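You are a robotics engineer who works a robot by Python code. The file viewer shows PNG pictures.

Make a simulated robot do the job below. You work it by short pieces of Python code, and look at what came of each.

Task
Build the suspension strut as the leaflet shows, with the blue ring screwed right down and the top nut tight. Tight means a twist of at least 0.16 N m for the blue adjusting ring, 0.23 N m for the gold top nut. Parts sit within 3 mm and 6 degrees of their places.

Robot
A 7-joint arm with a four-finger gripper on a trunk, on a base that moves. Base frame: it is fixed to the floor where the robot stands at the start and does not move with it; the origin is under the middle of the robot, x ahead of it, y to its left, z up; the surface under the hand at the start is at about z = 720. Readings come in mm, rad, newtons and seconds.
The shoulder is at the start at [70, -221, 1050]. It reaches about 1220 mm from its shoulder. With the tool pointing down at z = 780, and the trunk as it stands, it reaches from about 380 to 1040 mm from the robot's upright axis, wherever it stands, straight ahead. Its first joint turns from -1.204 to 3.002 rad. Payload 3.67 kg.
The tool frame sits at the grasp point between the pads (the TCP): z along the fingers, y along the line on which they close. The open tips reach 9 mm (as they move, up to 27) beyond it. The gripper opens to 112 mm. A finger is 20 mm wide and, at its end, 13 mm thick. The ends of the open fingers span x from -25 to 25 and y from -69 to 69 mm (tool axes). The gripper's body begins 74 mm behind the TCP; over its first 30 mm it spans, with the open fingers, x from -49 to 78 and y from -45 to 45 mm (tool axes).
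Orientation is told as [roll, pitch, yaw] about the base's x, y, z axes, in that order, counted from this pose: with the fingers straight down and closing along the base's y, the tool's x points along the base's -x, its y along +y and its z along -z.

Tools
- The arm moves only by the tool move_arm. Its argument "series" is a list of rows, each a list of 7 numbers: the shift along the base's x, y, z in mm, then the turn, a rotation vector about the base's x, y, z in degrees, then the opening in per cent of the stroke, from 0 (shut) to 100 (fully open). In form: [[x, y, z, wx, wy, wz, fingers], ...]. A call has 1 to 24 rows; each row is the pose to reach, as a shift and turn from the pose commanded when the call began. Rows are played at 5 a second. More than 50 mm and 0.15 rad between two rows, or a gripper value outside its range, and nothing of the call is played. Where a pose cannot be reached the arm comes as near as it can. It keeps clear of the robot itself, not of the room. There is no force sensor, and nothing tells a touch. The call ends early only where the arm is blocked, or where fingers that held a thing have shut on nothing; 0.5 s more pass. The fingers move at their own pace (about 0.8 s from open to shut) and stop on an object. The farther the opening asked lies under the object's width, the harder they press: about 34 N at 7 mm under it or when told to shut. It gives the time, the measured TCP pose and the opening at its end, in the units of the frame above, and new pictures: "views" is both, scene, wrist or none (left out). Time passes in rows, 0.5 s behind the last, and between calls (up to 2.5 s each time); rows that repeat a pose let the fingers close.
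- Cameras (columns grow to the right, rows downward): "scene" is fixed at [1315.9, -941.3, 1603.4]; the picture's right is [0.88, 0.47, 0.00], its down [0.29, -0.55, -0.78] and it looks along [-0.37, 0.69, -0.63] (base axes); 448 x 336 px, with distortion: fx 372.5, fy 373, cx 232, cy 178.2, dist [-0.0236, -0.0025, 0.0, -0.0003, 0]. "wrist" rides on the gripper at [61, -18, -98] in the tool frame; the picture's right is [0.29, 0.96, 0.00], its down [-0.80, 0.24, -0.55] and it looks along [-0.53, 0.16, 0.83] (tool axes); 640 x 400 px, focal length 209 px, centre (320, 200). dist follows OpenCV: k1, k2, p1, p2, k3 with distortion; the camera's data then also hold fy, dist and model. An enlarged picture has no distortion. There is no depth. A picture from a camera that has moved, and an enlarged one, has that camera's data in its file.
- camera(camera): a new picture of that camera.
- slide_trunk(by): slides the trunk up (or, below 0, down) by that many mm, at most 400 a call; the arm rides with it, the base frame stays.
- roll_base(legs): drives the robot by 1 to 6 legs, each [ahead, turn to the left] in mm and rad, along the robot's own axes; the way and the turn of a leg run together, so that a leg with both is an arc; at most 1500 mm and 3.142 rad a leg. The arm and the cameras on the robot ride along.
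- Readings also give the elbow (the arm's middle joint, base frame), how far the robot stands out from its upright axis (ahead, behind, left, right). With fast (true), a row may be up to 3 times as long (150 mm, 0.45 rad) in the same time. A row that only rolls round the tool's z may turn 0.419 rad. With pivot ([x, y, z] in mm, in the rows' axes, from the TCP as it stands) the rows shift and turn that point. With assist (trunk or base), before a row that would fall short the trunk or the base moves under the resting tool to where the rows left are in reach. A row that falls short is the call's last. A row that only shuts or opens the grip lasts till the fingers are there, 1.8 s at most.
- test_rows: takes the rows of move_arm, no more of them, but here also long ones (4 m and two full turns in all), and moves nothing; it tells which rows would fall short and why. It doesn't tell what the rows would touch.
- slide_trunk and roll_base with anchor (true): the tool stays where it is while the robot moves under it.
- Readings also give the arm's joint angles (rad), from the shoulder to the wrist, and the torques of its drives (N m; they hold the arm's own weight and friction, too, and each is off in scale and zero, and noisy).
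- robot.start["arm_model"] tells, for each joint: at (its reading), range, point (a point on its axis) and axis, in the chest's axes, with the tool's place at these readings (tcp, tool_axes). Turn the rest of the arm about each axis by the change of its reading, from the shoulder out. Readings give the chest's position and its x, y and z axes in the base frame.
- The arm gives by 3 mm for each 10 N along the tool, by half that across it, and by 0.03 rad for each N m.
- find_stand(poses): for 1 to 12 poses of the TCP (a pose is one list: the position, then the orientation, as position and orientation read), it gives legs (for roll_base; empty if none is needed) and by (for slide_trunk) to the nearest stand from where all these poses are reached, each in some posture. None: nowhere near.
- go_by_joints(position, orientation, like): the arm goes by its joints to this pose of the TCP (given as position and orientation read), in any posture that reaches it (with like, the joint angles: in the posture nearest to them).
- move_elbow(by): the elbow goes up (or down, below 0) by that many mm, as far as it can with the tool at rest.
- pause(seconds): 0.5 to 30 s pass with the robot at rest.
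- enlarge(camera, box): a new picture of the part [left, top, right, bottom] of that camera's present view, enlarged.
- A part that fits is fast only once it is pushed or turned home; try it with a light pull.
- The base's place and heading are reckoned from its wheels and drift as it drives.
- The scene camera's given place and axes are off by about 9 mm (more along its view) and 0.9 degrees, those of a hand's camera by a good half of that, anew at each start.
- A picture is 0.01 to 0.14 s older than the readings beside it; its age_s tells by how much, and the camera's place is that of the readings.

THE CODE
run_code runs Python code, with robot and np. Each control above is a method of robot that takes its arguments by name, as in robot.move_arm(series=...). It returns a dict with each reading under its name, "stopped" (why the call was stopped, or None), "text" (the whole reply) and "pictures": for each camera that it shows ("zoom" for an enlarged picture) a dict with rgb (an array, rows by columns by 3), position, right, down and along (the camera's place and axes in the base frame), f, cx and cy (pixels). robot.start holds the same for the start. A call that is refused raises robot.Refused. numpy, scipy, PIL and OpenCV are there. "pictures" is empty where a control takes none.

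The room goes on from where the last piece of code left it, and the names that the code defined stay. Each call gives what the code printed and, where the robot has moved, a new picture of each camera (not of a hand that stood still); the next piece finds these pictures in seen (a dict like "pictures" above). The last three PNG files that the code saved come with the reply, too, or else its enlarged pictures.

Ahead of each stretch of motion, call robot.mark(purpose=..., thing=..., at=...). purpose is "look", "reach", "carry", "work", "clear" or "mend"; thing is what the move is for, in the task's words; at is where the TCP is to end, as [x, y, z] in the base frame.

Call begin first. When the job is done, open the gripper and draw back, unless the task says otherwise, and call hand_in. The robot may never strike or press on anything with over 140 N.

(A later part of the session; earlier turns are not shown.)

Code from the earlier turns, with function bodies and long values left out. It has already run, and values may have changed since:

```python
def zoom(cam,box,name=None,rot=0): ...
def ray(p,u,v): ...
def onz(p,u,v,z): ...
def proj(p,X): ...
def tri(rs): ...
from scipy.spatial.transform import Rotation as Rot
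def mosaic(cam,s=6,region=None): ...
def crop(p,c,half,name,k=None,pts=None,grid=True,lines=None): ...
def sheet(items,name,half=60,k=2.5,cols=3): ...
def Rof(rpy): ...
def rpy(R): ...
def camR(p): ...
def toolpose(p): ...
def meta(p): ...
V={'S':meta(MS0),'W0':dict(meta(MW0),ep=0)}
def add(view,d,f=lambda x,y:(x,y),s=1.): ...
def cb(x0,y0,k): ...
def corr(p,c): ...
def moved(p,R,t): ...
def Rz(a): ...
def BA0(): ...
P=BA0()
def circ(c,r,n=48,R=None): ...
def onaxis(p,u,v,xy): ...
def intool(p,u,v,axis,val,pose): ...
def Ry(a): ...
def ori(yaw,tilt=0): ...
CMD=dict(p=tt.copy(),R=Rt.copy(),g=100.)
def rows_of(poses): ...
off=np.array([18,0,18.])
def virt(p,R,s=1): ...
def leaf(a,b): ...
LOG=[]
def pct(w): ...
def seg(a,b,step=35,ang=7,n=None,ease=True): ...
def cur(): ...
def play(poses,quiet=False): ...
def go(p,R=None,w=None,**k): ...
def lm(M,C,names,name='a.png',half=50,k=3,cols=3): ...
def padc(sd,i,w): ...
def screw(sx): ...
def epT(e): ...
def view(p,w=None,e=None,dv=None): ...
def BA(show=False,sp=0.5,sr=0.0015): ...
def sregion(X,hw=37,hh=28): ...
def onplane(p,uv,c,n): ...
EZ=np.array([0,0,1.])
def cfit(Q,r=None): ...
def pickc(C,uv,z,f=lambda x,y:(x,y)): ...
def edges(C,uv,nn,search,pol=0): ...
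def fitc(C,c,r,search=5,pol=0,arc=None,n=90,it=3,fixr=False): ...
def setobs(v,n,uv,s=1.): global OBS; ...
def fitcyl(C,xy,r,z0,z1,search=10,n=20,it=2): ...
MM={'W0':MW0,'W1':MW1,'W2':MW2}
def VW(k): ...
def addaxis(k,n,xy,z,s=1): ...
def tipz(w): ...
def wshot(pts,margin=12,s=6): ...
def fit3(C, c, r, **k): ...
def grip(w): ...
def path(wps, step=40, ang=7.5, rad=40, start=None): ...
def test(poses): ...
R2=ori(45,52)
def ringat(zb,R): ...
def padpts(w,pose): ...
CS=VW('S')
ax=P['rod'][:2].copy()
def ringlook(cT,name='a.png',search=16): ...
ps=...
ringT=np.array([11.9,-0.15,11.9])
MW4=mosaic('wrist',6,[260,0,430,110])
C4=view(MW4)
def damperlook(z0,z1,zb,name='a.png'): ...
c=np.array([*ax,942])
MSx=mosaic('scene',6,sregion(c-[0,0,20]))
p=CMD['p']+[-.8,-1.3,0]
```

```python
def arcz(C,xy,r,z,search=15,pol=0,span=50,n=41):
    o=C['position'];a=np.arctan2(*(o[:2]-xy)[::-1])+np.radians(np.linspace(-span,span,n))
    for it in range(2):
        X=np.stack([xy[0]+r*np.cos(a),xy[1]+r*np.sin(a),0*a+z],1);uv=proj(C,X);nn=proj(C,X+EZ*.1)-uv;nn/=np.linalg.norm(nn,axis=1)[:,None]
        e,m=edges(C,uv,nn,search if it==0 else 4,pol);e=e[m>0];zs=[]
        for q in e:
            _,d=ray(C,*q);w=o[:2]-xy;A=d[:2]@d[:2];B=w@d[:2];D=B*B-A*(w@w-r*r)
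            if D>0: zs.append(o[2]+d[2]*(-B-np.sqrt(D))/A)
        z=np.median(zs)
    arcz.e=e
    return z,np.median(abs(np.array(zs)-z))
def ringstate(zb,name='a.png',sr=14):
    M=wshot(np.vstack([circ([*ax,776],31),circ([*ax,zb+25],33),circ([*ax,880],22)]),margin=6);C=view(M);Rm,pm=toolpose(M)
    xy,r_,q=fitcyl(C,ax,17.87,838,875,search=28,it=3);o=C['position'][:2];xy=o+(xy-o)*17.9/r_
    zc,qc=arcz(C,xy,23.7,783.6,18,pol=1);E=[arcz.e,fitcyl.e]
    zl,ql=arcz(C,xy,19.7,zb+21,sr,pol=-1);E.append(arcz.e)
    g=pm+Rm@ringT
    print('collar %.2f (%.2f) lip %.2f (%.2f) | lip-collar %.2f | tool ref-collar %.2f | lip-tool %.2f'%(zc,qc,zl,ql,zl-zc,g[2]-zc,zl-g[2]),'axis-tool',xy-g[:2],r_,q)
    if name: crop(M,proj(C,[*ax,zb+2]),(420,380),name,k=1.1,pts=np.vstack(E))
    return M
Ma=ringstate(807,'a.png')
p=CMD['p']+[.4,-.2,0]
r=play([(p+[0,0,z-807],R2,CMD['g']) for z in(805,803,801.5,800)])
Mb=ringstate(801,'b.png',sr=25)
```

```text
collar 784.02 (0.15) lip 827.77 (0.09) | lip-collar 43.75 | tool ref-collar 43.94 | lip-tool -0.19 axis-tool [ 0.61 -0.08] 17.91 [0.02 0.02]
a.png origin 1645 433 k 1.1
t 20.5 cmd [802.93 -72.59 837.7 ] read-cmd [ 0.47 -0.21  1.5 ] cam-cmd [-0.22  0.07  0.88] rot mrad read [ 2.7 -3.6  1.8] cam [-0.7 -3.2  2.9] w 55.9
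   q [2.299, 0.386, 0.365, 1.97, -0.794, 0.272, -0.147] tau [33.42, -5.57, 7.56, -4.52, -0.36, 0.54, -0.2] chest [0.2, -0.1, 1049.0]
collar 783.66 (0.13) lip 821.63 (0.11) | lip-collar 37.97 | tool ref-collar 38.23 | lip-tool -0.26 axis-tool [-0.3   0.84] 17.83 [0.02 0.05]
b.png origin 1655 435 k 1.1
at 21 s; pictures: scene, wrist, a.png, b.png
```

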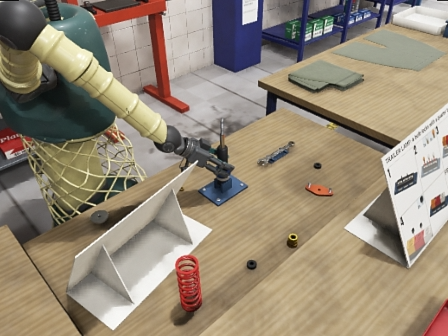

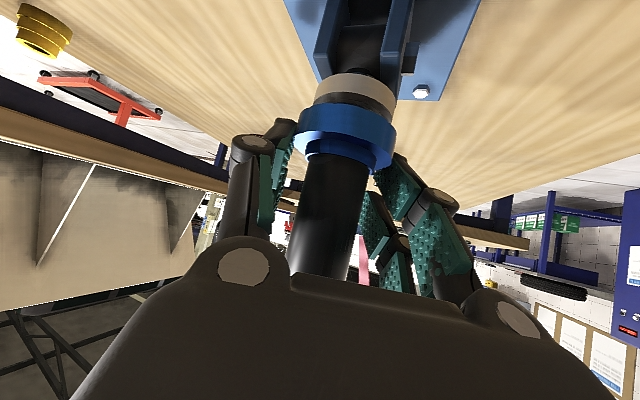

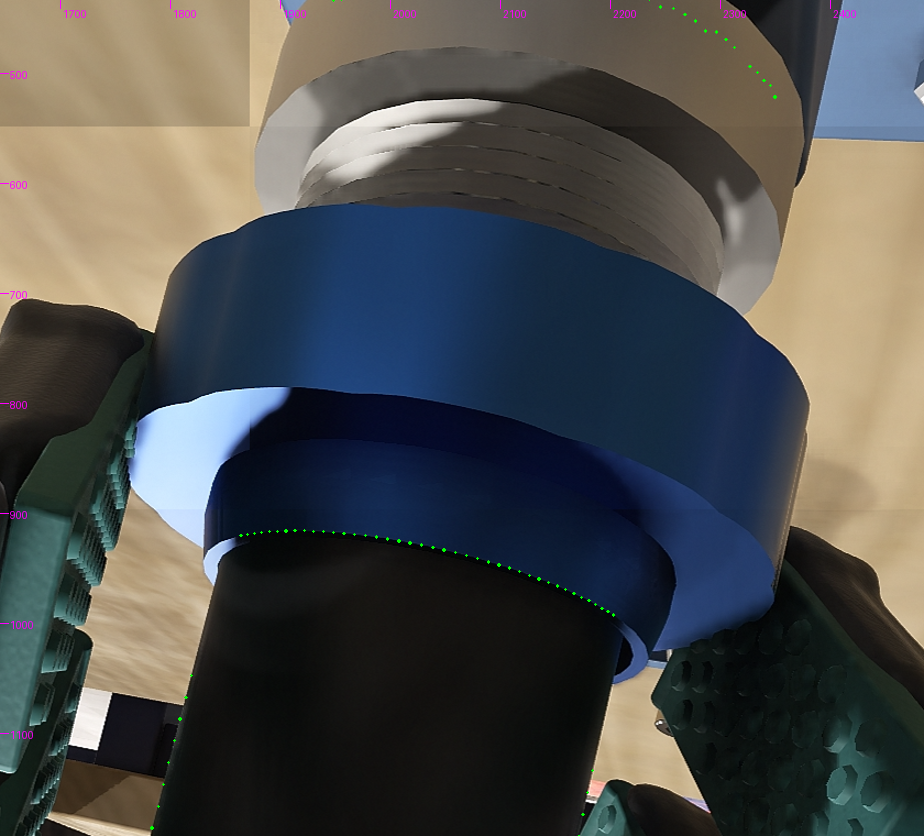

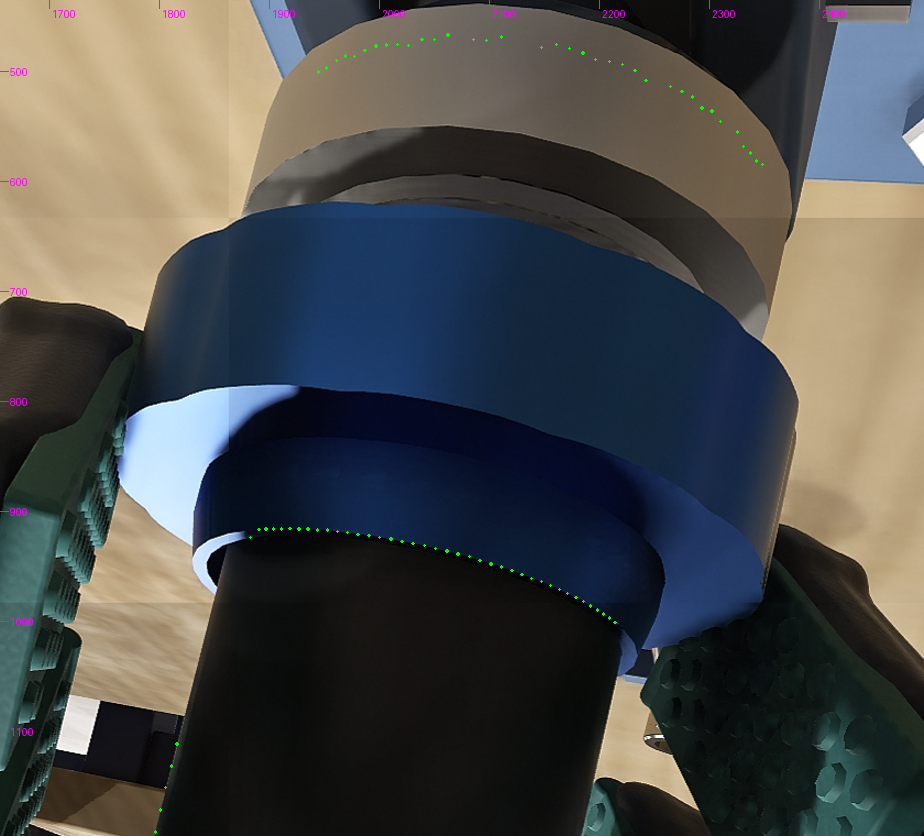

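```python
def ringstate(zb,name='a.png',sr=25,M=None):
    if M is None: M=wshot(np.vstack([circ([*ax,776],31),circ([*ax,zb+25],33),circ([*ax,880],22)]),margin=6)
    C=view(M);Rm,pm=toolpose(M)
    xy,r_,q=fitcyl(C,ax,17.87,838,875,search=28,it=3);o=C['position'][:2];xy=o+(xy-o)*17.88/r_
    zc,qc=arcz(C,xy,23.7,781.3,30,pol=1);E=[arcz.e,fitcyl.e]
    zl,ql=arcz(C,xy,19.7,zb+21,sr,pol=-1);E.append(arcz.e)
    zr,qr=arcz(C,xy,28.7,zl-20.5,15,pol=-1,span=30);E.append(arcz.e)
    g=pm+Rm@ringT
    print('collar %.2f (%.2f) lip %.2f (%.2f) | lip-collar %.2f | bottom-collar %.2f (%.2f)| tool ref-collar %.2f | lip-tool %.2f'%(zc,qc,zl,ql,zl-zc,zr-zc,qr,g[2]-zc,zl-g[2]),'axis-tool',xy-g[:2],r_,q)
    if name: crop(M,proj(C,[*ax,zb+2]),(420,380),name,k=1.1,pts=np.vstack(E))
    ringstate.d=dict(xy=xy,zc=zc,zl=zl,C=C)
    return M
ringstate(807,None,M=Ma);d=ringstate.d;print(arcz(d['C'],d['xy'],23.7,791,20,pol=-1,span=20)[0]-d['zc'])
ringstate(801,'b.png',M=Mb);d=ringstate.d;print(arcz(d['C'],d['xy'],23.7,791,20,pol=-1,span=20)[0]-d['zc'])
def ringpose(yaw,zb,g,dxy=(0,0)):
    R=ori(yaw,52);return (np.array([*(ax+dxy),zb+21])-R@ringT,R,g)
def ease(n,a=.35):
    v=np.minimum(1,np.minimum((np.arange(n)+1)*a,(n-np.arange(n))*a));return np.cumsum(v)/v.sum()
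print(ringpose(45,800,0)[0]-CMD['p'])
print(test([ringpose(45-180*s,800-s,CMD['g']) for s in ease(24)]))
AM=robot.start['arm_model']
def fk(q,chest=np.array([0,0,1049.3])):
    R=np.eye(3);t=np.zeros(3);J=[];A=[]
    for i in range(7):
        p=np.array(AM['point'][i]);a=np.array(AM['axis'][i]);J.append(R@p+t+chest);A.append(R@a)
        Ri=Rot.from_rotvec(a*(q[i]-AM['at'][i])).as_matrix();t=t+R@(p-Ri@p);R=R@Ri
    return np.array(J),np.array(A),R@AM['tcp']+t+chest
print(fk(r['joint angles']))
```

```text
collar 781.01 (0.04) lip 827.81 (0.09) | lip-collar 46.80 | bottom-collar 25.70 (0.15)| tool ref-collar 46.94 | lip-tool -0.15 axis-tool [ 0.53 -0.19] 17.91 [0.02 0.02]
9.985781358721738
collar 781.07 (0.04) lip 821.68 (0.09) | lip-collar 40.61 | bottom-collar 19.62 (0.10)| tool ref-collar 40.81 | lip-tool -0.20 axis-tool [-0.37  0.73] 17.83 [0.02 0.05]
b.png origin 1655 435 k 1.1
10.013389678388648
[-0.4  0.3  0. ]
True
(array([[  69.9 , -135.9 , 1049.4 ],
       [  69.95, -221.2 , 1049.48],
       [ 177.73, -279.82, 1145.73],
       [ 455.79, -404.73, 1348.03],
       [ 550.3 , -343.45, 1237.31],
       [ 679.73, -196.29,  976.28],
       [ 710.5 , -165.53,  942.63]]), array([[ 0.  , -1.  ,  0.  ],
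       [ 0.67, -0.  , -0.75],
       [ 0.69, -0.38,  0.62],
       [ 0.02,  0.87,  0.5 ],
       [ 0.4 ,  0.45, -0.8 ],
       [ 0.64, -0.76, -0.11],
       [ 0.56,  0.56, -0.61]]), array([803.69, -72.49, 840.74]))
at 21 s; pictures: scene, wrist, b.png
```

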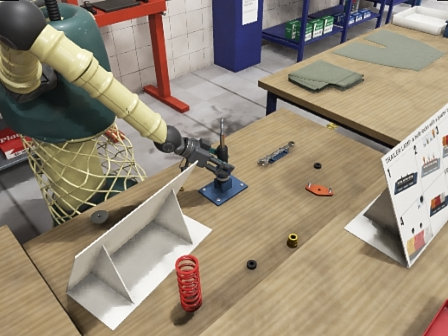

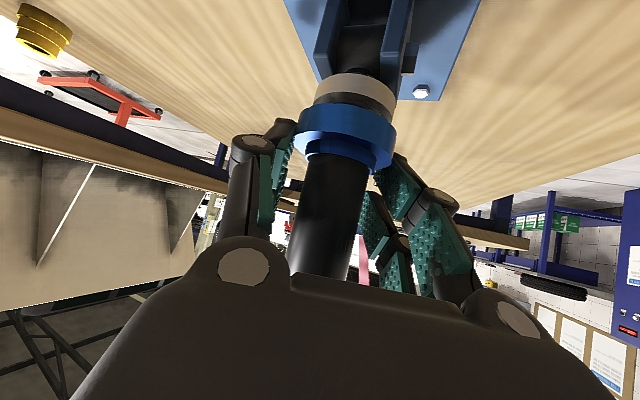

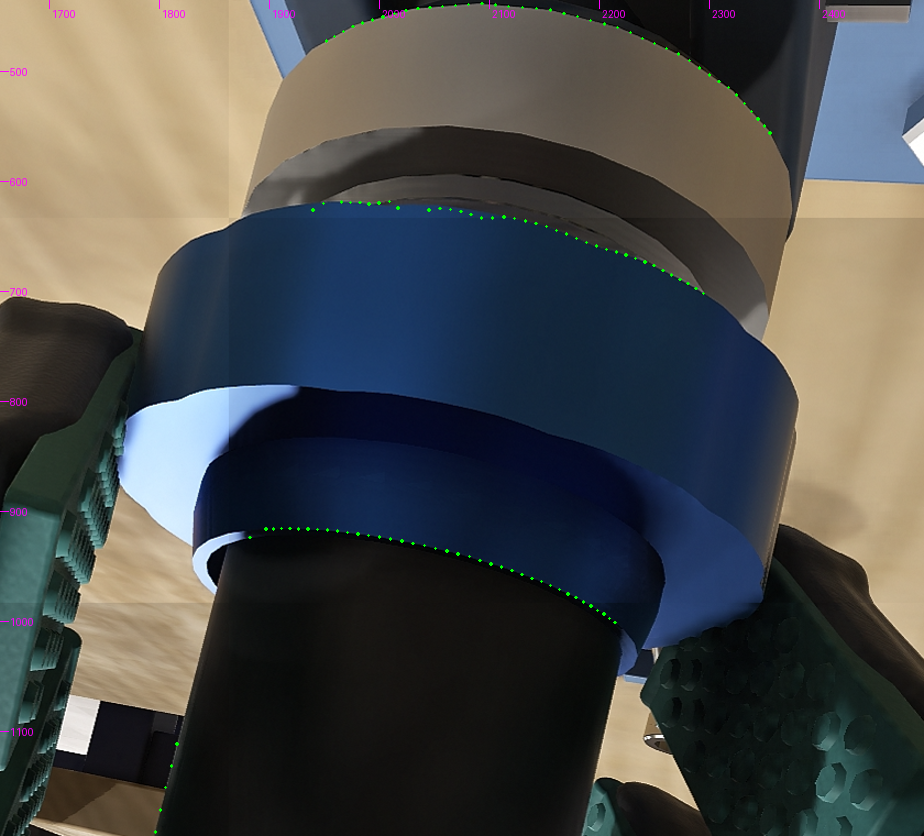

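```python
def clear(r):
    J,A,t=fk(r['joint angles'],np.array(r['chest position']))
    S=np.vstack([np.linspace(J[1],J[3],40),np.linspace(J[3],J[4],20),np.linspace(J[4],J[5],60)])
    return 'arm axis to rod %.0f, to leaflet top %.0f'%(np.linalg.norm(S-P['rod'],axis=1).min(),min(np.linalg.norm(S-leaf(a,0),axis=1).min() for a in np.linspace(0,1,21)))
def turn(y0,y1,z0,z1,g,dxy=(0,0),rate=8.2):
    n=2
    while np.diff(np.r_[0,ease(n)]).max()*abs(y1-y0)>rate:n+=1
    return [ringpose(y0+(y1-y0)*s,z0+(z1-z0)*s,g,dxy) for s in ease(n)]
robot.mark(purpose='work',thing='blue adjusting ring',at=ringpose(-45,798,0)[0].tolist())
r=play(turn(45,-45,799.3,798.3,CMD['g'],(.3,0)));print(clear(r))
M=ringstate(800)
```

```text
t 24.6 cmd [803.04 -69.39 836.  ] read-cmd [-1.54  0.59 -0.2 ] cam-cmd [-0.4   0.08 -0.28] rot mrad read [ 0.1  3.6 -3.8] cam [ 0.8  7.  -5.2] w 55.9
   q [2.272, -0.091, 0.485, 1.813, 1.473, 1.087, -0.665] tau [38.2, 4.59, 2.81, -5.96, -1.76, 1.7, -0.28] chest [0.3, 0.3, 1049.3]
arm axis to rod 176, to leaflet top 333
collar 782.06 (0.02) lip 819.01 (0.09) | lip-collar 36.95 | bottom-collar 15.84 (0.09)| tool ref-collar 36.95 | lip-tool 0.01 axis-tool [-0.1  -0.08] 17.92 [0.09 0.02]
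a.png origin 1648 453 k 1.1
at 25 s; pictures: scene, wrist, a.png
```

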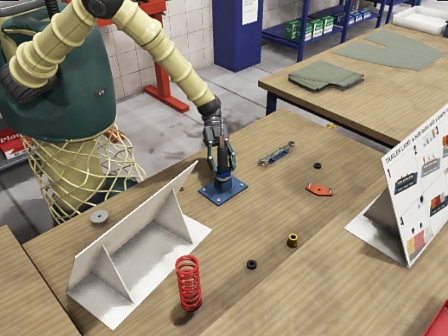

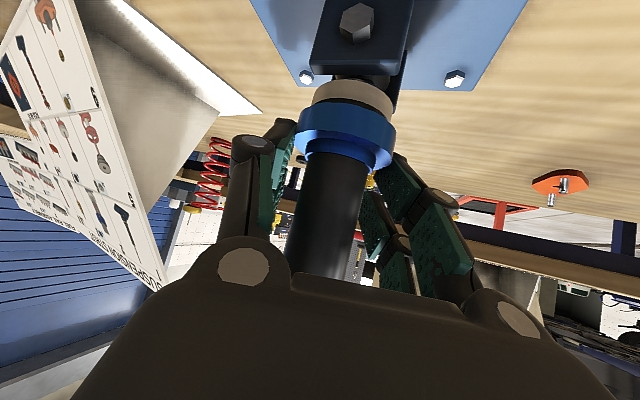

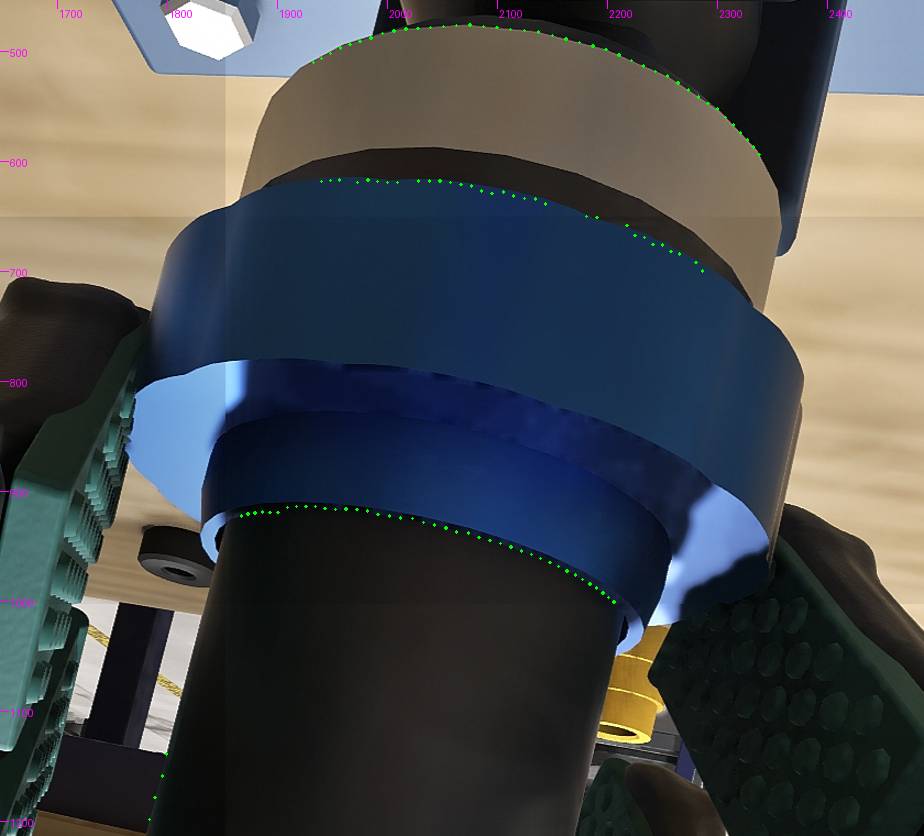

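```python
def gravA(q):
    J,A,t=fk(q);pts=[(J[3],3),(J[4],4),(J[5],5),(J[6],6)]
    G=np.zeros((7,len(pts)))
    for k,(p,n) in enumerate(pts):
        for i in range(n): G[i,k]=A[i]@np.cross((p-J[i])/1e3,[0,0,9.81])
    return G
FREE=[robot.start]+[LOG[i]['r'] for i in(0,1,2,4,5,7,8,9)]
def fitgrav():
    A=np.vstack([np.hstack([gravA(f['joint angles']),np.eye(7)])/SG[:,None] for f in FREE]+[np.hstack([np.zeros((7,4)),np.diag(1/SG)]),np.hstack([np.eye(4)/3,np.zeros((4,7))])])
    b=np.r_[np.concatenate([np.array(f['joint torques'])/SG for f in FREE]),np.zeros(11)]
    x=np.linalg.lstsq(A,b,rcond=None)[0];print(x,((A@x-b)[:-11].reshape(-1,7)*SG).std(0));return x
SG=np.array([.7,.7,.6,.5,.12,.12,.08]);GX=fitgrav()
def wrench(r,at=None,sm=(.15,.15,.5)):
    q=r['joint angles'];J,A,t=fk(q);t=t if at is None else t+at
    ex=np.array(r['joint torques'])-gravA(q)@GX[:4]-GX[4:]
    Jt=np.hstack([np.cross(A,(t-J)/1e3),A])
    W=np.vstack([-Jt/SG[:,None],np.diag(1/np.array([30,30,30,*sm]))])
    w=np.linalg.lstsq(W,np.r_[ex/SG,np.zeros(6)],rcond=None)[0]
    return w
for e in LOG: print(e['r']['t'],wrench(e['r'],e['cmd'][1]@off))
```

```text
[ 4.41 -0.02  0.29  2.48  0.85 -1.86  0.39  0.84 -0.19 -0.09 -0.05] [0.65 0.79 0.45 0.52 0.08 0.06 0.07]
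1.1 [-0.3   0.81  0.89 -0.02 -0.    0.12]
3.9 [-0.5  -0.34  0.7   0.04  0.02  0.06]
5.4 [ 0.85  0.02 -0.67  0.05 -0.   -0.03]
5.9 [ 0.43 -1.02 -0.64  0.17  0.15  0.1 ]
7.2 [-1.69 -0.31  1.87  0.    0.04 -0.12]
8.8 [-1.05 -1.18  0.77  0.04 -0.07 -0.05]
9.9 [-0.6  -0.71  2.68  0.04  0.03  0.08]
11.1 [ 0.7   0.4  -0.22 -0.    0.04  0.02]
14.8 [ 1.56  0.93 -1.84 -0.04  0.04  0.09]
16.4 [ 2.18  0.4  -1.2  -0.04  0.09 -0.01]
19.5 [ 3.54  1.44 -3.02 -0.03 -0.06 -0.22]
20.5 [ 0.13  1.31  1.57 -0.01  0.01 -0.21]
24.6 [-0.12  3.12 -3.07  0.09  0.25 -0.6 ]
at 25 s; pictures: none, as the robot has not moved
```

```python
MW5=mosaic('wrist',6,[150,50,620,260]);MM['W5']=MW5;V['W5']=dict(meta(MW5),ep=0)
robot.mark(purpose='work',thing='blue adjusting ring',at=ringpose(-115,796,0)[0].tolist())
r=play(turn(-45,-115,797.8,796.2,CMD['g'],(.3,0)));print(clear(r),wrench(r,CMD['R']@off))
M=ringstate(796.5)
```

```text
t 27.0 cmd [805.39 -69.15 833.9 ] read-cmd [0.41 2.05 0.5 ] cam-cmd [-0.94  0.1   1.9 ] rot mrad read [1.8 2.6 2.2] cam [3.2 3.7 1.7] w 55.9
   q [2.009, -0.131, 0.485, 1.183, 2.267, 1.751, -0.394] tau [41.88, 2.13, 4.46, -7.54, -0.88, 1.16, -0.09] chest [0.1, 0.1, 1048.7]
arm axis to rod 102, to leaflet top 284 [ 1.2   1.1   0.46  0.18  0.06 -0.26]
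collar 783.83 (0.08) lip 819.30 (0.04) | lip-collar 35.47 | bottom-collar 14.85 (0.10)| tool ref-collar 35.27 | lip-tool 0.20 axis-tool [0.52 1.64] 18.14 [0.11 0.02]
a.png origin 1663 419 k 1.1
at 27 s; pictures: scene, wrist, a.png
```

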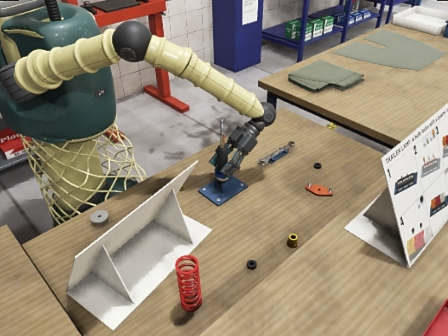

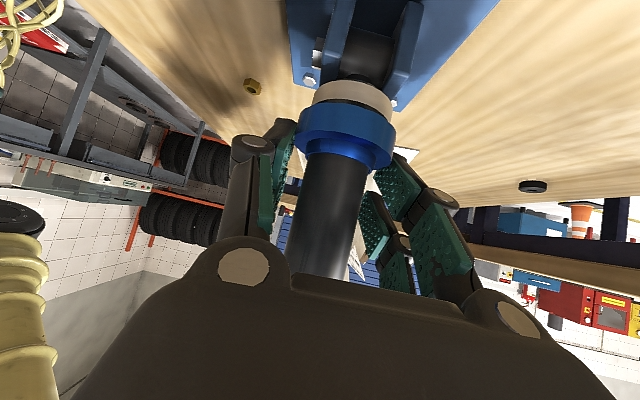

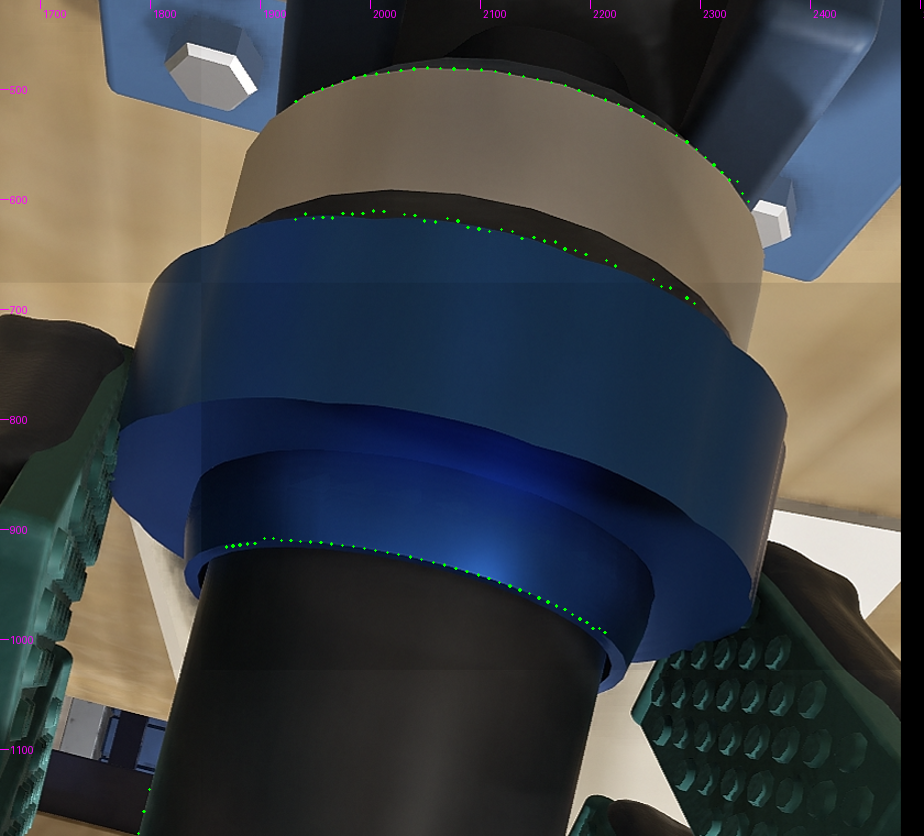

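```python
def gapstate(gap,name='a.png',M=None):
    if M is None: M=wshot(np.vstack([circ([*ax,778],28),circ([*ax,796],33),circ([*ax,822],30)]),margin=5)
    C=view(M);Rm,pm=toolpose(M);g=pm+Rm@ringT;xy=g[:2]
    x2,r2,q=fitcyl(C,xy,23.7,783,786,search=14,n=6)
    xy=x2 if abs(r2-23.7)<.5 else xy
    zc,qc=arcz(C,xy,23.7,782,34,pol=1);E=[arcz.e]
    zt,qt=arcz(C,xy,23.7,zc+10,5,pol=-1,span=20);E.append(arcz.e)
    zl,ql=arcz(C,xy,19.7,zc+31+gap,16,pol=-1,span=35);E.append(arcz.e)
    zm,qm=arcz(C,xy,28.7,zc+24+gap,16,span=45);E.append(arcz.e)
    print('collar %.2f (%.2f) h %.2f r %.2f| gap by lip %.2f (%.2f) by rim %.2f (%.2f)| tool ref %.2f'%(zc,qc,zt-zc,r2,zl-zc-31,ql,zm-zc-24,qm,g[2]-zc-31))
    if name: crop(M,proj(C,[*xy,zc+19]),(400,300),name,k=1.1,pts=np.vstack(E))
    return M
gapstate(9.6,None,Mb);gapstate(6,None,MW5);gapstate(5.7,None,M)
GO,GC=pct(68),pct(42)
def back(y0,y1,z0,z1):
    ps=turn(y0,y1,z0,z1,GO,(.3,0),rate=8.4)
    return [(CMD['p'],CMD['R'],GO)]+ps+[(ps[-1][0],ps[-1][1],GC)]*2
robot.mark(purpose='reach',thing='blue adjusting ring',at=ringpose(55,794,0)[0].tolist())
ps=back(-115,55,796.2,794)
if test(ps): r=play(ps);print(clear(r),wrench(r,CMD['R']@off))
M=gapstate(5.6)
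```

```text
collar 781.41 (0.04) h 9.94 r 23.77| gap by lip 9.39 (0.06) by rim 9.39 (0.10)| tool ref 9.48
collar 782.02 (0.02) h 9.96 r 23.79| gap by lip 5.52 (0.02) by rim 5.55 (0.04)| tool ref 5.99
collar 782.56 (0.04) h 9.96 r 23.71| gap by lip 5.13 (0.00) by rim 5.18 (0.04)| tool ref 5.54
t 33.9 cmd [803.08 -72.54 831.7 ] read-cmd [-0.38  1.04  1.6 ] cam-cmd [ 0.3  -0.48  0.52] rot mrad read [ 3.9 -5.7  1.9] cam [ 0.7 -4.2  2.4] w 57.6
   q [2.129, 0.632, 0.634, 1.911, -0.325, -0.002, -0.944] tau [33.39, -7.49, 12.4, -4.22, -0.19, 0.21, 0.0] chest [-0.6, -1.2, 1048.4]
arm axis to rod 185, to leaflet top 134 [-0.99  0.53  1.72 -0.04 -0.18 -0.17]
collar 781.33 (0.04) h 10.04 r 23.87| gap by lip 5.45 (0.00) by rim 5.39 (0.04)| tool ref 3.20
a.png origin 1662 548 k 1.1
at 34 s; pictures: scene, wrist, a.png
```

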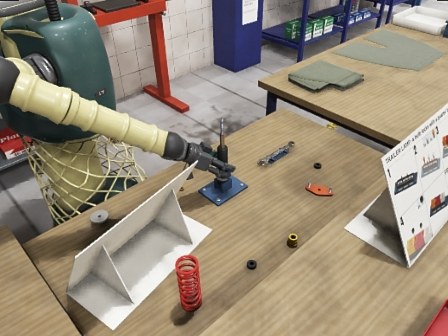

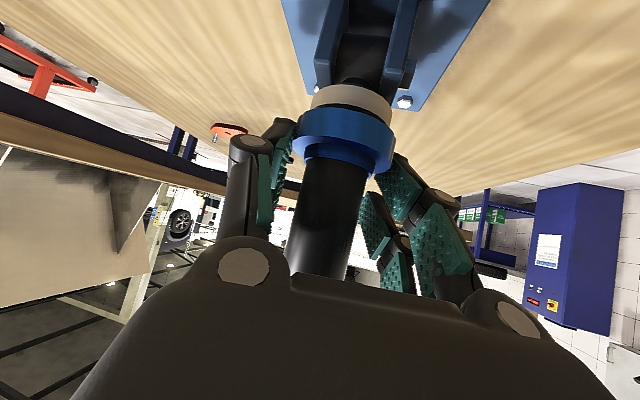

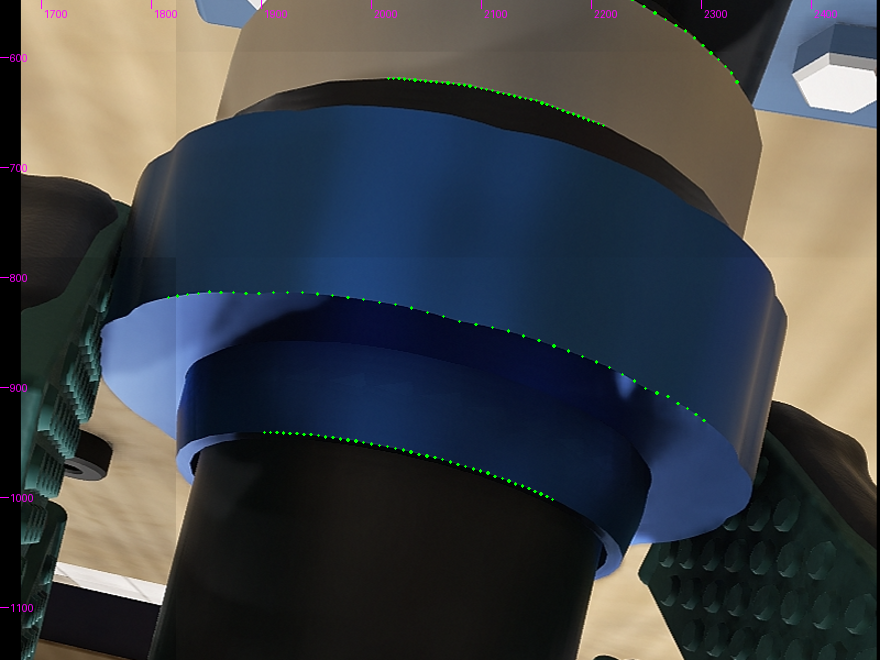

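```python
LS=np.array([leaf(a,b) for a in np.linspace(0,1,21) for b in np.linspace(0,1,15)])
def clear(r):
    J,A,t=fk(r['joint angles'],np.array(r['chest position']))
    S=np.vstack([np.linspace(J[1],J[3],40),np.linspace(J[3],J[4],20),np.linspace(J[4],J[5],60)])
    return 'arm axis to rod %.0f, to leaflet %.0f'%(np.linalg.norm(S-P['rod'],axis=1).min(),np.linalg.norm(S[:,None]-LS[None],axis=2).min())
print(clear(r))
robot.mark(purpose='work',thing='blue adjusting ring',at=ringpose(-115,793,0)[0].tolist())
ps=turn(55,-115,794,793,GC,(.3,0),rate=8.4)
if test(ps): r=play(ps);print(clear(r),wrench(r,CMD['R']@off))
M=gapstate(4.3)
```

```text
arm axis to rod 185, to leaflet 107
t 38.8 cmd [805.39 -69.15 830.7 ] read-cmd [0.91 0.55 0.5 ] cam-cmd [ 0.19  0.63 -0.99] rot mrad read [-1.8  4.2  2.2] cam [0.5 4.4 2.9] w 57.6
   q [2.018, -0.157, 0.442, 1.183, 2.302, 1.728, -0.412] tau [41.9, 1.31, 5.86, -7.38, 0.08, 0.56, -0.18] chest [-0.5, -1.1, 1048.1]
arm axis to rod 104, to leaflet 288 [ 1.51 -2.77  1.22 -0.02  0.01 -0.14]
collar 779.75 (0.04) h 10.04 r 23.86| gap by lip 4.49 (0.02) by rim 4.44 (0.04)| tool ref 2.27
a.png origin 1660 558 k 1.1
at 39 s; pictures: scene, wrist, a.png
```

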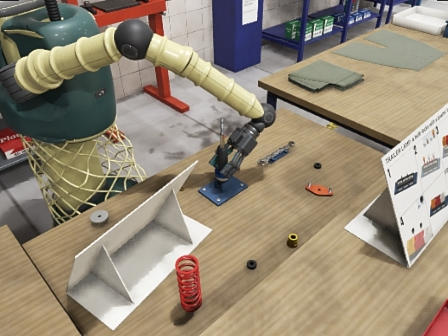

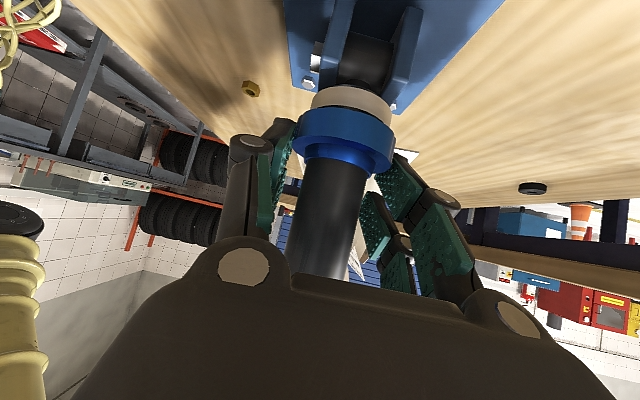

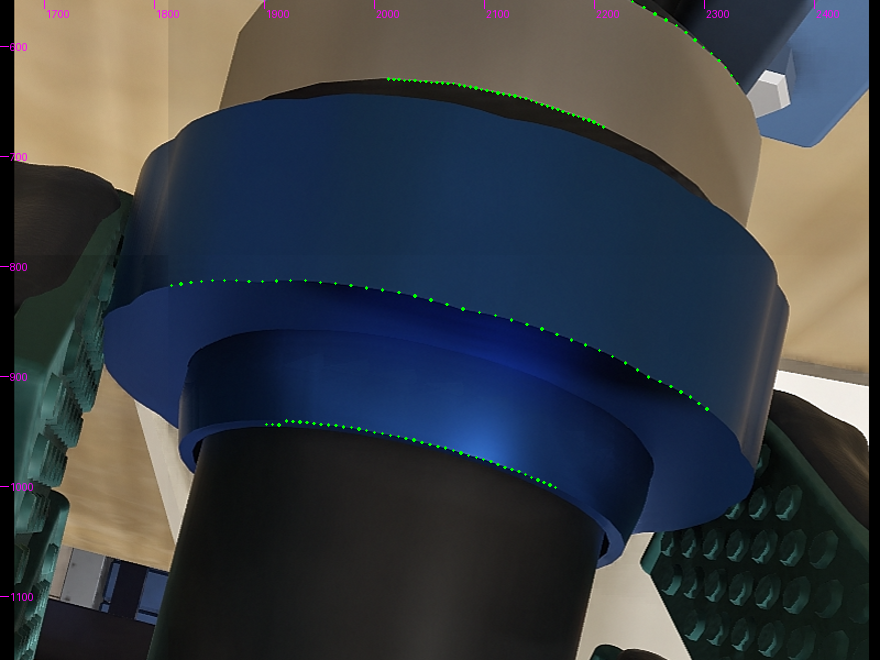

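```python
zb=793.;gap=4.45
for k in range(3):
    robot.mark(purpose='reach',thing='blue adjusting ring',at=ringpose(50,zb,0)[0].tolist())
    r=play(back(-115,50,zb,zb),quiet=True);print(clear(r),r['grip_width'],r['joint angles'])
    robot.mark(purpose='work',thing='blue adjusting ring',at=ringpose(-115,zb-.92,0)[0].tolist())
    ps=turn(50,-115,zb,zb-.92,GC,(.3,0),rate=8.4)
    assert test(ps)
    r=play(ps);print(clear(r),wrench(r,CMD['R']@off));zb-=.92;gap-=.92
    M=gapstate(gap,'abc'[k]+'.png')
```

```text
arm axis to rod 184, to leaflet 120 56.8 [2.175, 0.579, 0.569, 1.941, -0.314, 0.098, -0.852]
t 49.7 cmd [805.39 -69.15 829.78] read-cmd [-0.59  2.15  2.12] cam-cmd [-0.26  1.67  1.87] rot mrad read [ 1.2  3.5 -1.6] cam [ 1.7  6.4 -0.9] w 56.4
   q [2.028, -0.187, 0.391, 1.178, 2.354, 1.703, -0.435] tau [42.89, 3.39, 2.78, -7.2, -1.29, 0.89, 0.01] chest [0.1, -0.3, 1049.2]
arm axis to rod 109, to leaflet 295 [ 0.49  1.82  0.57  0.18  0.19 -0.34]
collar 782.61 (0.02) h 9.89 r 23.67| gap by lip 3.13 (0.02) by rim 3.19 (0.04)| tool ref 1.34
a.png origin 1658 567 k 1.1
arm axis to rod 184, to leaflet 119 58.0 [2.176, 0.574, 0.562, 1.941, -0.367, 0.103, -0.796]
t 60.5 cmd [805.39 -69.15 828.86] read-cmd [ 0.61  1.15 -0.36] cam-cmd [-0.05  0.36 -0.07] rot mrad read [0.9 3.  2.2] cam [5.2 4.3 0.8] w 58.0
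   q [2.025, -0.183, 0.398, 1.18, 2.346, 1.703, -0.433] tau [42.87, 2.46, 3.61, -7.3, -0.63, 1.24, -0.15] chest [0.1, -0.4, 1049.1]
arm axis to rod 108, to leaflet 293 [ 2.27  0.23 -0.53  0.1   0.08 -0.29]
collar 781.00 (0.04) h 9.60 r 23.73| gap by lip 2.36 (0.02) by rim 2.44 (0.04)| tool ref 0.08
b.png origin 1654 579 k 1.1
arm axis to rod 183, to leaflet 119 56.3 [2.176, 0.572, 0.56, 1.939, -0.38, 0.098, -0.777]
t 71.5 cmd [805.39 -69.15 827.94] read-cmd [0.81 1.25 2.36] cam-cmd [1.01 2.42 0.75] rot mrad read [ 3.2  3.3 -0.4] cam [1.4 3.6 0.4] w 56.0
   q [2.025, -0.185, 0.394, 1.178, 2.349, 1.703, -0.435] tau [42.7, 4.41, 2.9, -7.96, -1.57, 0.69, -0.14] chest [-0.1, 1.1, 1048.9]
arm axis to rod 110, to leaflet 295 [-0.95  2.34  0.69  0.11  0.1  -0.44]
collar 781.48 (0.04) h 9.94 r 23.63| gap by lip 1.31 (0.02) by rim 1.41 (0.06)| tool ref -0.49
c.png origin 1653 584 k 1.1
at 72 s; pictures: scene, wrist, a.png, b.png, c.png
```

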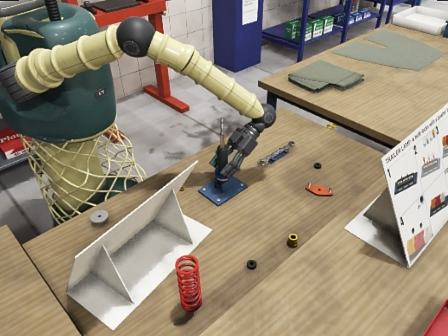

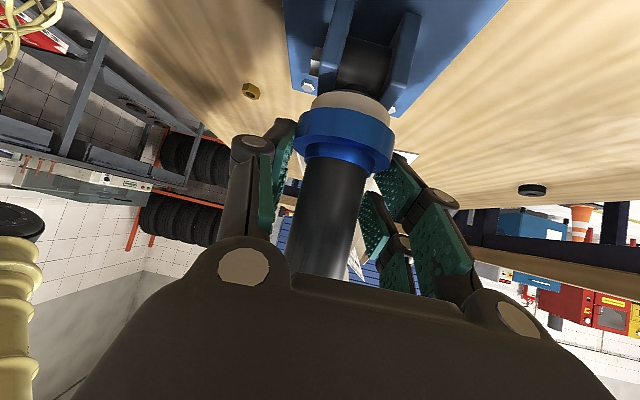

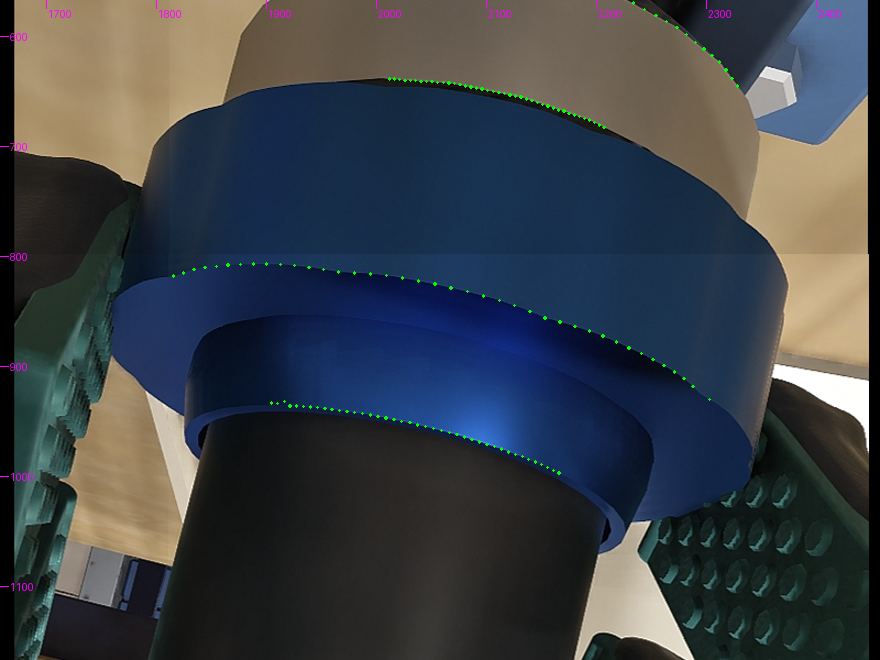

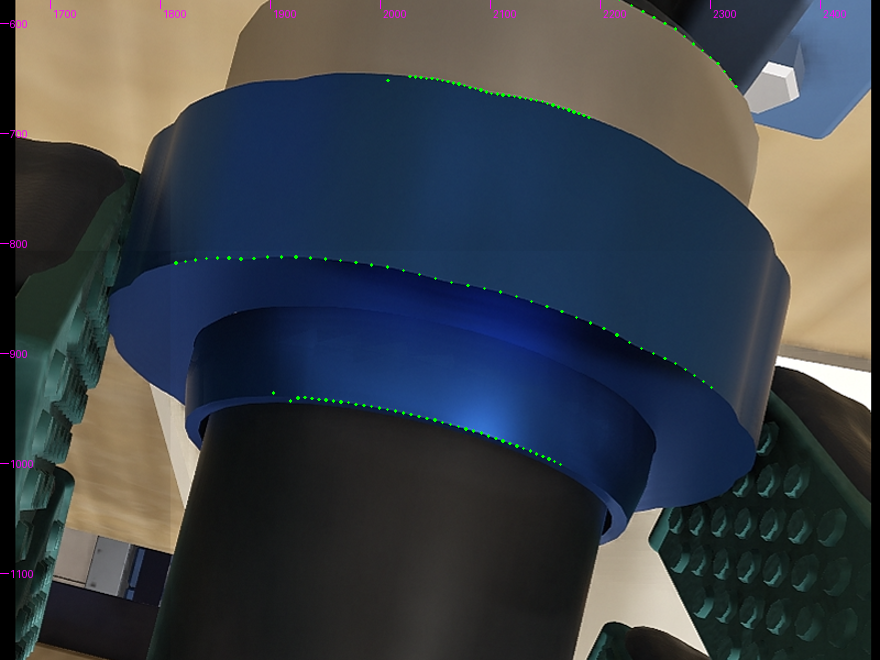

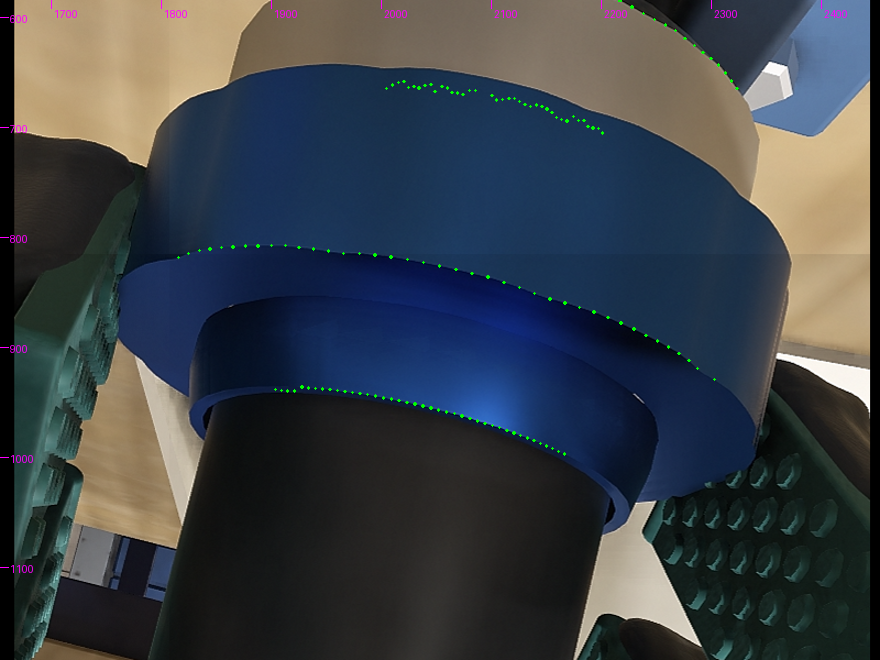

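```python
GC=pct(53.5)
robot.mark(purpose='reach',thing='blue adjusting ring',at=ringpose(50,zb,0)[0].tolist())
r=play(back(-115,50,zb,zb));Mg0=gapstate(1.5,'a.png')
robot.mark(purpose='work',thing='blue adjusting ring',at=ringpose(-115,zb-.92,0)[0].tolist())
r=play(turn(50,-115,zb,zb-.92,GC,(.3,0),rate=8.4));print(clear(r),wrench(r,CMD['R']@off));zb-=.92
Mg1=gapstate(.5,'b.png')
```

```text
t 77.8 cmd [802.95 -72.42 827.94] read-cmd [0.05 0.22 2.26] cam-cmd [-0.13 -0.13  2.28] rot mrad read [ 2.7  2.5 -4.9] cam [ 1.9  1.7 -4.5] w 57.8
   q [2.173, 0.572, 0.56, 1.941, -0.387, 0.106, -0.77] tau [34.36, -7.84, 11.93, -3.41, -0.41, 0.65, -0.13] chest [1.5, 0.6, 1049.5]
collar 782.80 (0.02) h 9.92 r 23.85| gap by lip 1.58 (0.02) by rim 1.58 (0.04)| tool ref -0.29
a.png origin 1654 582 k 1.1
t 82.5 cmd [805.39 -69.15 827.02] read-cmd [-0.39  1.75  0.78] cam-cmd [-0.96  0.65 -0.35] rot mrad read [0.1 6.  2. ] cam [1.3 6.  2.7] w 57.8
   q [2.023, -0.187, 0.393, 1.178, 2.347, 1.702, -0.435] tau [43.3, 2.52, 3.95, -7.93, -1.22, 0.38, 0.0] chest [1.7, 0.8, 1049.2]
arm axis to rod 109, to leaflet 295 [-1.23 -0.42  0.71  0.16  0.19 -0.35]
collar 780.13 (0.13) h 9.93 r 24.17| gap by lip 0.71 (0.04) by rim 0.72 (0.12)| tool ref -1.15
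b.png origin 1656 591 k 1.1
at 82 s; pictures: scene, wrist, a.png, b.png
```

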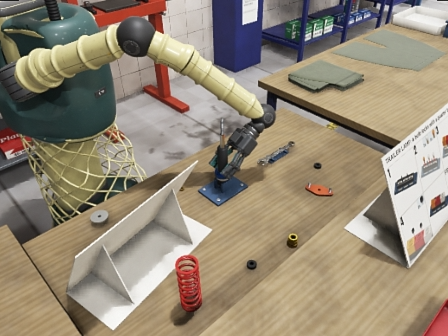

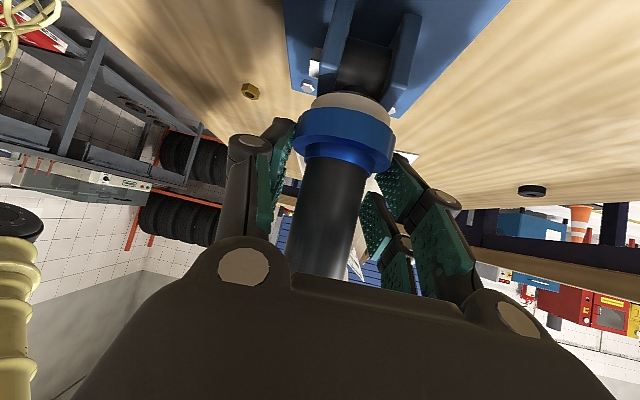

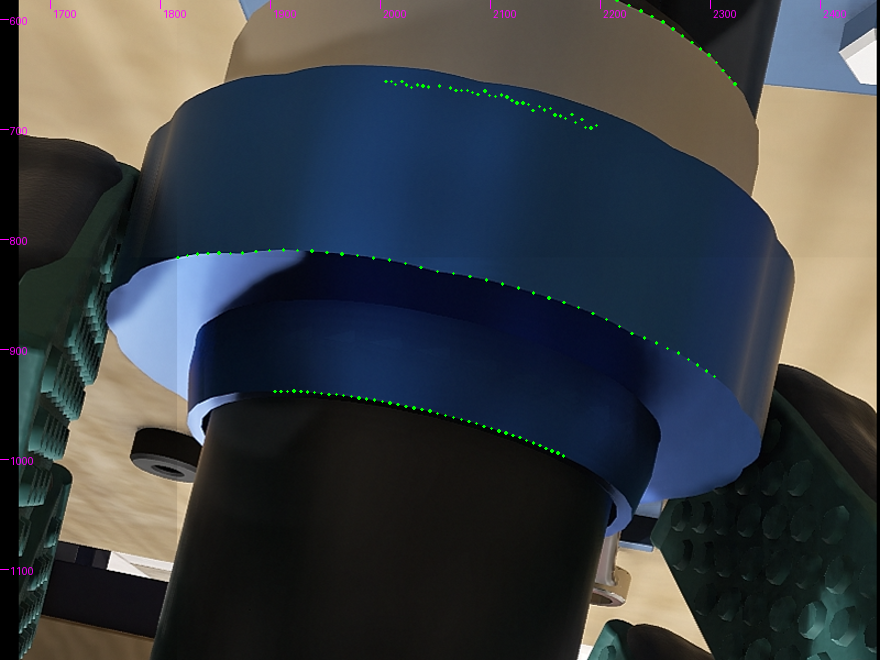

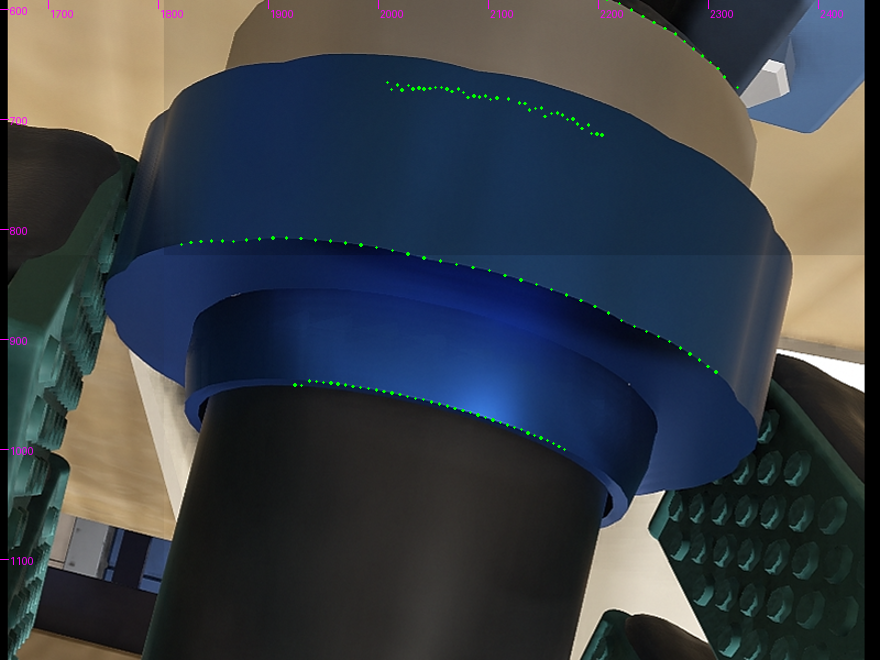

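```python
def flute(M):
    C=view(M);Rm,pm=toolpose(M);g=pm+Rm@ringT;xy=g[:2]
    z,_=arcz(C,xy,28.7,g[2]-19,18,pol=-1,span=35)
    arcz(C,xy,28.7,z,6,pol=-1,span=38,n=153);Q=onplane(C,arcz.e,[0,0,z],EZ)[:,:2]-xy
    b=-Rm[:2,2];th=(np.arctan2(Q[:,1],Q[:,0])-np.arctan2(b[1],b[0])+np.pi)%(2*np.pi)-np.pi;rr=np.hypot(*Q.T)
    A=np.stack([np.cos(12*th),np.sin(12*th),th**0,th,th**2],1);x=np.linalg.lstsq(A,rr,rcond=None)[0]
    return 'flute phase %.1f deg amp %.2f'%(np.degrees(np.arctan2(x[1],x[0]))/12,np.hypot(x[0],x[1]))
print(flute(Mg0),flute(Mg1))
robot.mark(purpose='reach',thing='blue adjusting ring',at=ringpose(50,zb,0)[0].tolist())
r=play(back(-115,50,zb,zb));Mg0=gapstate(.7,'a.png');print(flute(Mg0))
robot.mark(purpose='work',thing='blue adjusting ring',at=ringpose(-90,zb-.7,0)[0].tolist())
r=play(turn(50,-60,zb,zb-.6,GC,(.3,0),rate=8.4));print(clear(r),wrench(r,CMD['R']@off));zb-=.6
Mg1=gapstate(.1,'b.png');print(flute(Mg1))
```

```text
flute phase -0.7 deg amp 0.20 flute phase 0.2 deg amp 0.20
t 88.7 cmd [802.95 -72.42 827.02] read-cmd [-0.15  0.32  1.28] cam-cmd [ 0.23 -0.07  0.48] rot mrad read [ 1.1 -4.1  0.2] cam [ 1.6 -3.6  1.5] w 56.0
   q [2.169, 0.578, 0.567, 1.941, -0.354, 0.105, -0.815] tau [34.95, -5.39, 10.94, -4.7, -0.25, 0.75, -0.16] chest [0.3, -0.7, 1049.3]
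collar 781.13 (0.04) h 10.05 r 23.70| gap by lip 0.68 (0.00) by rim 0.66 (0.02)| tool ref -1.32
a.png origin 1651 592 k 1.1
flute phase 14.0 deg amp 0.18
t 92.0 cmd [803.49 -69.1  826.42] read-cmd [-1.79  2.6   0.98] cam-cmd [-1.69  1.59  0.63] rot mrad read [ 0.   5.  10.7] cam [-0.5  5.7 11. ] w 56.4
   q [2.243, -0.176, 0.442, 1.693, 1.728, 1.157, -0.651] tau [36.22, 5.98, 0.87, -5.33, -0.11, 1.51, 0.11] chest [0.5, -0.2, 1049.5]
arm axis to rod 173, to leaflet 340 [1.93 3.18 0.62 0.02 0.05 0.28]
collar 781.73 (0.10) h 9.90 r 24.35| gap by lip -0.13 (0.08) by rim -0.08 (0.09)| tool ref -2.39
b.png origin 1650 603 k 1.1
flute phase -12.2 deg amp 0.15
at 92 s; pictures: scene, wrist, a.png, b.png
```

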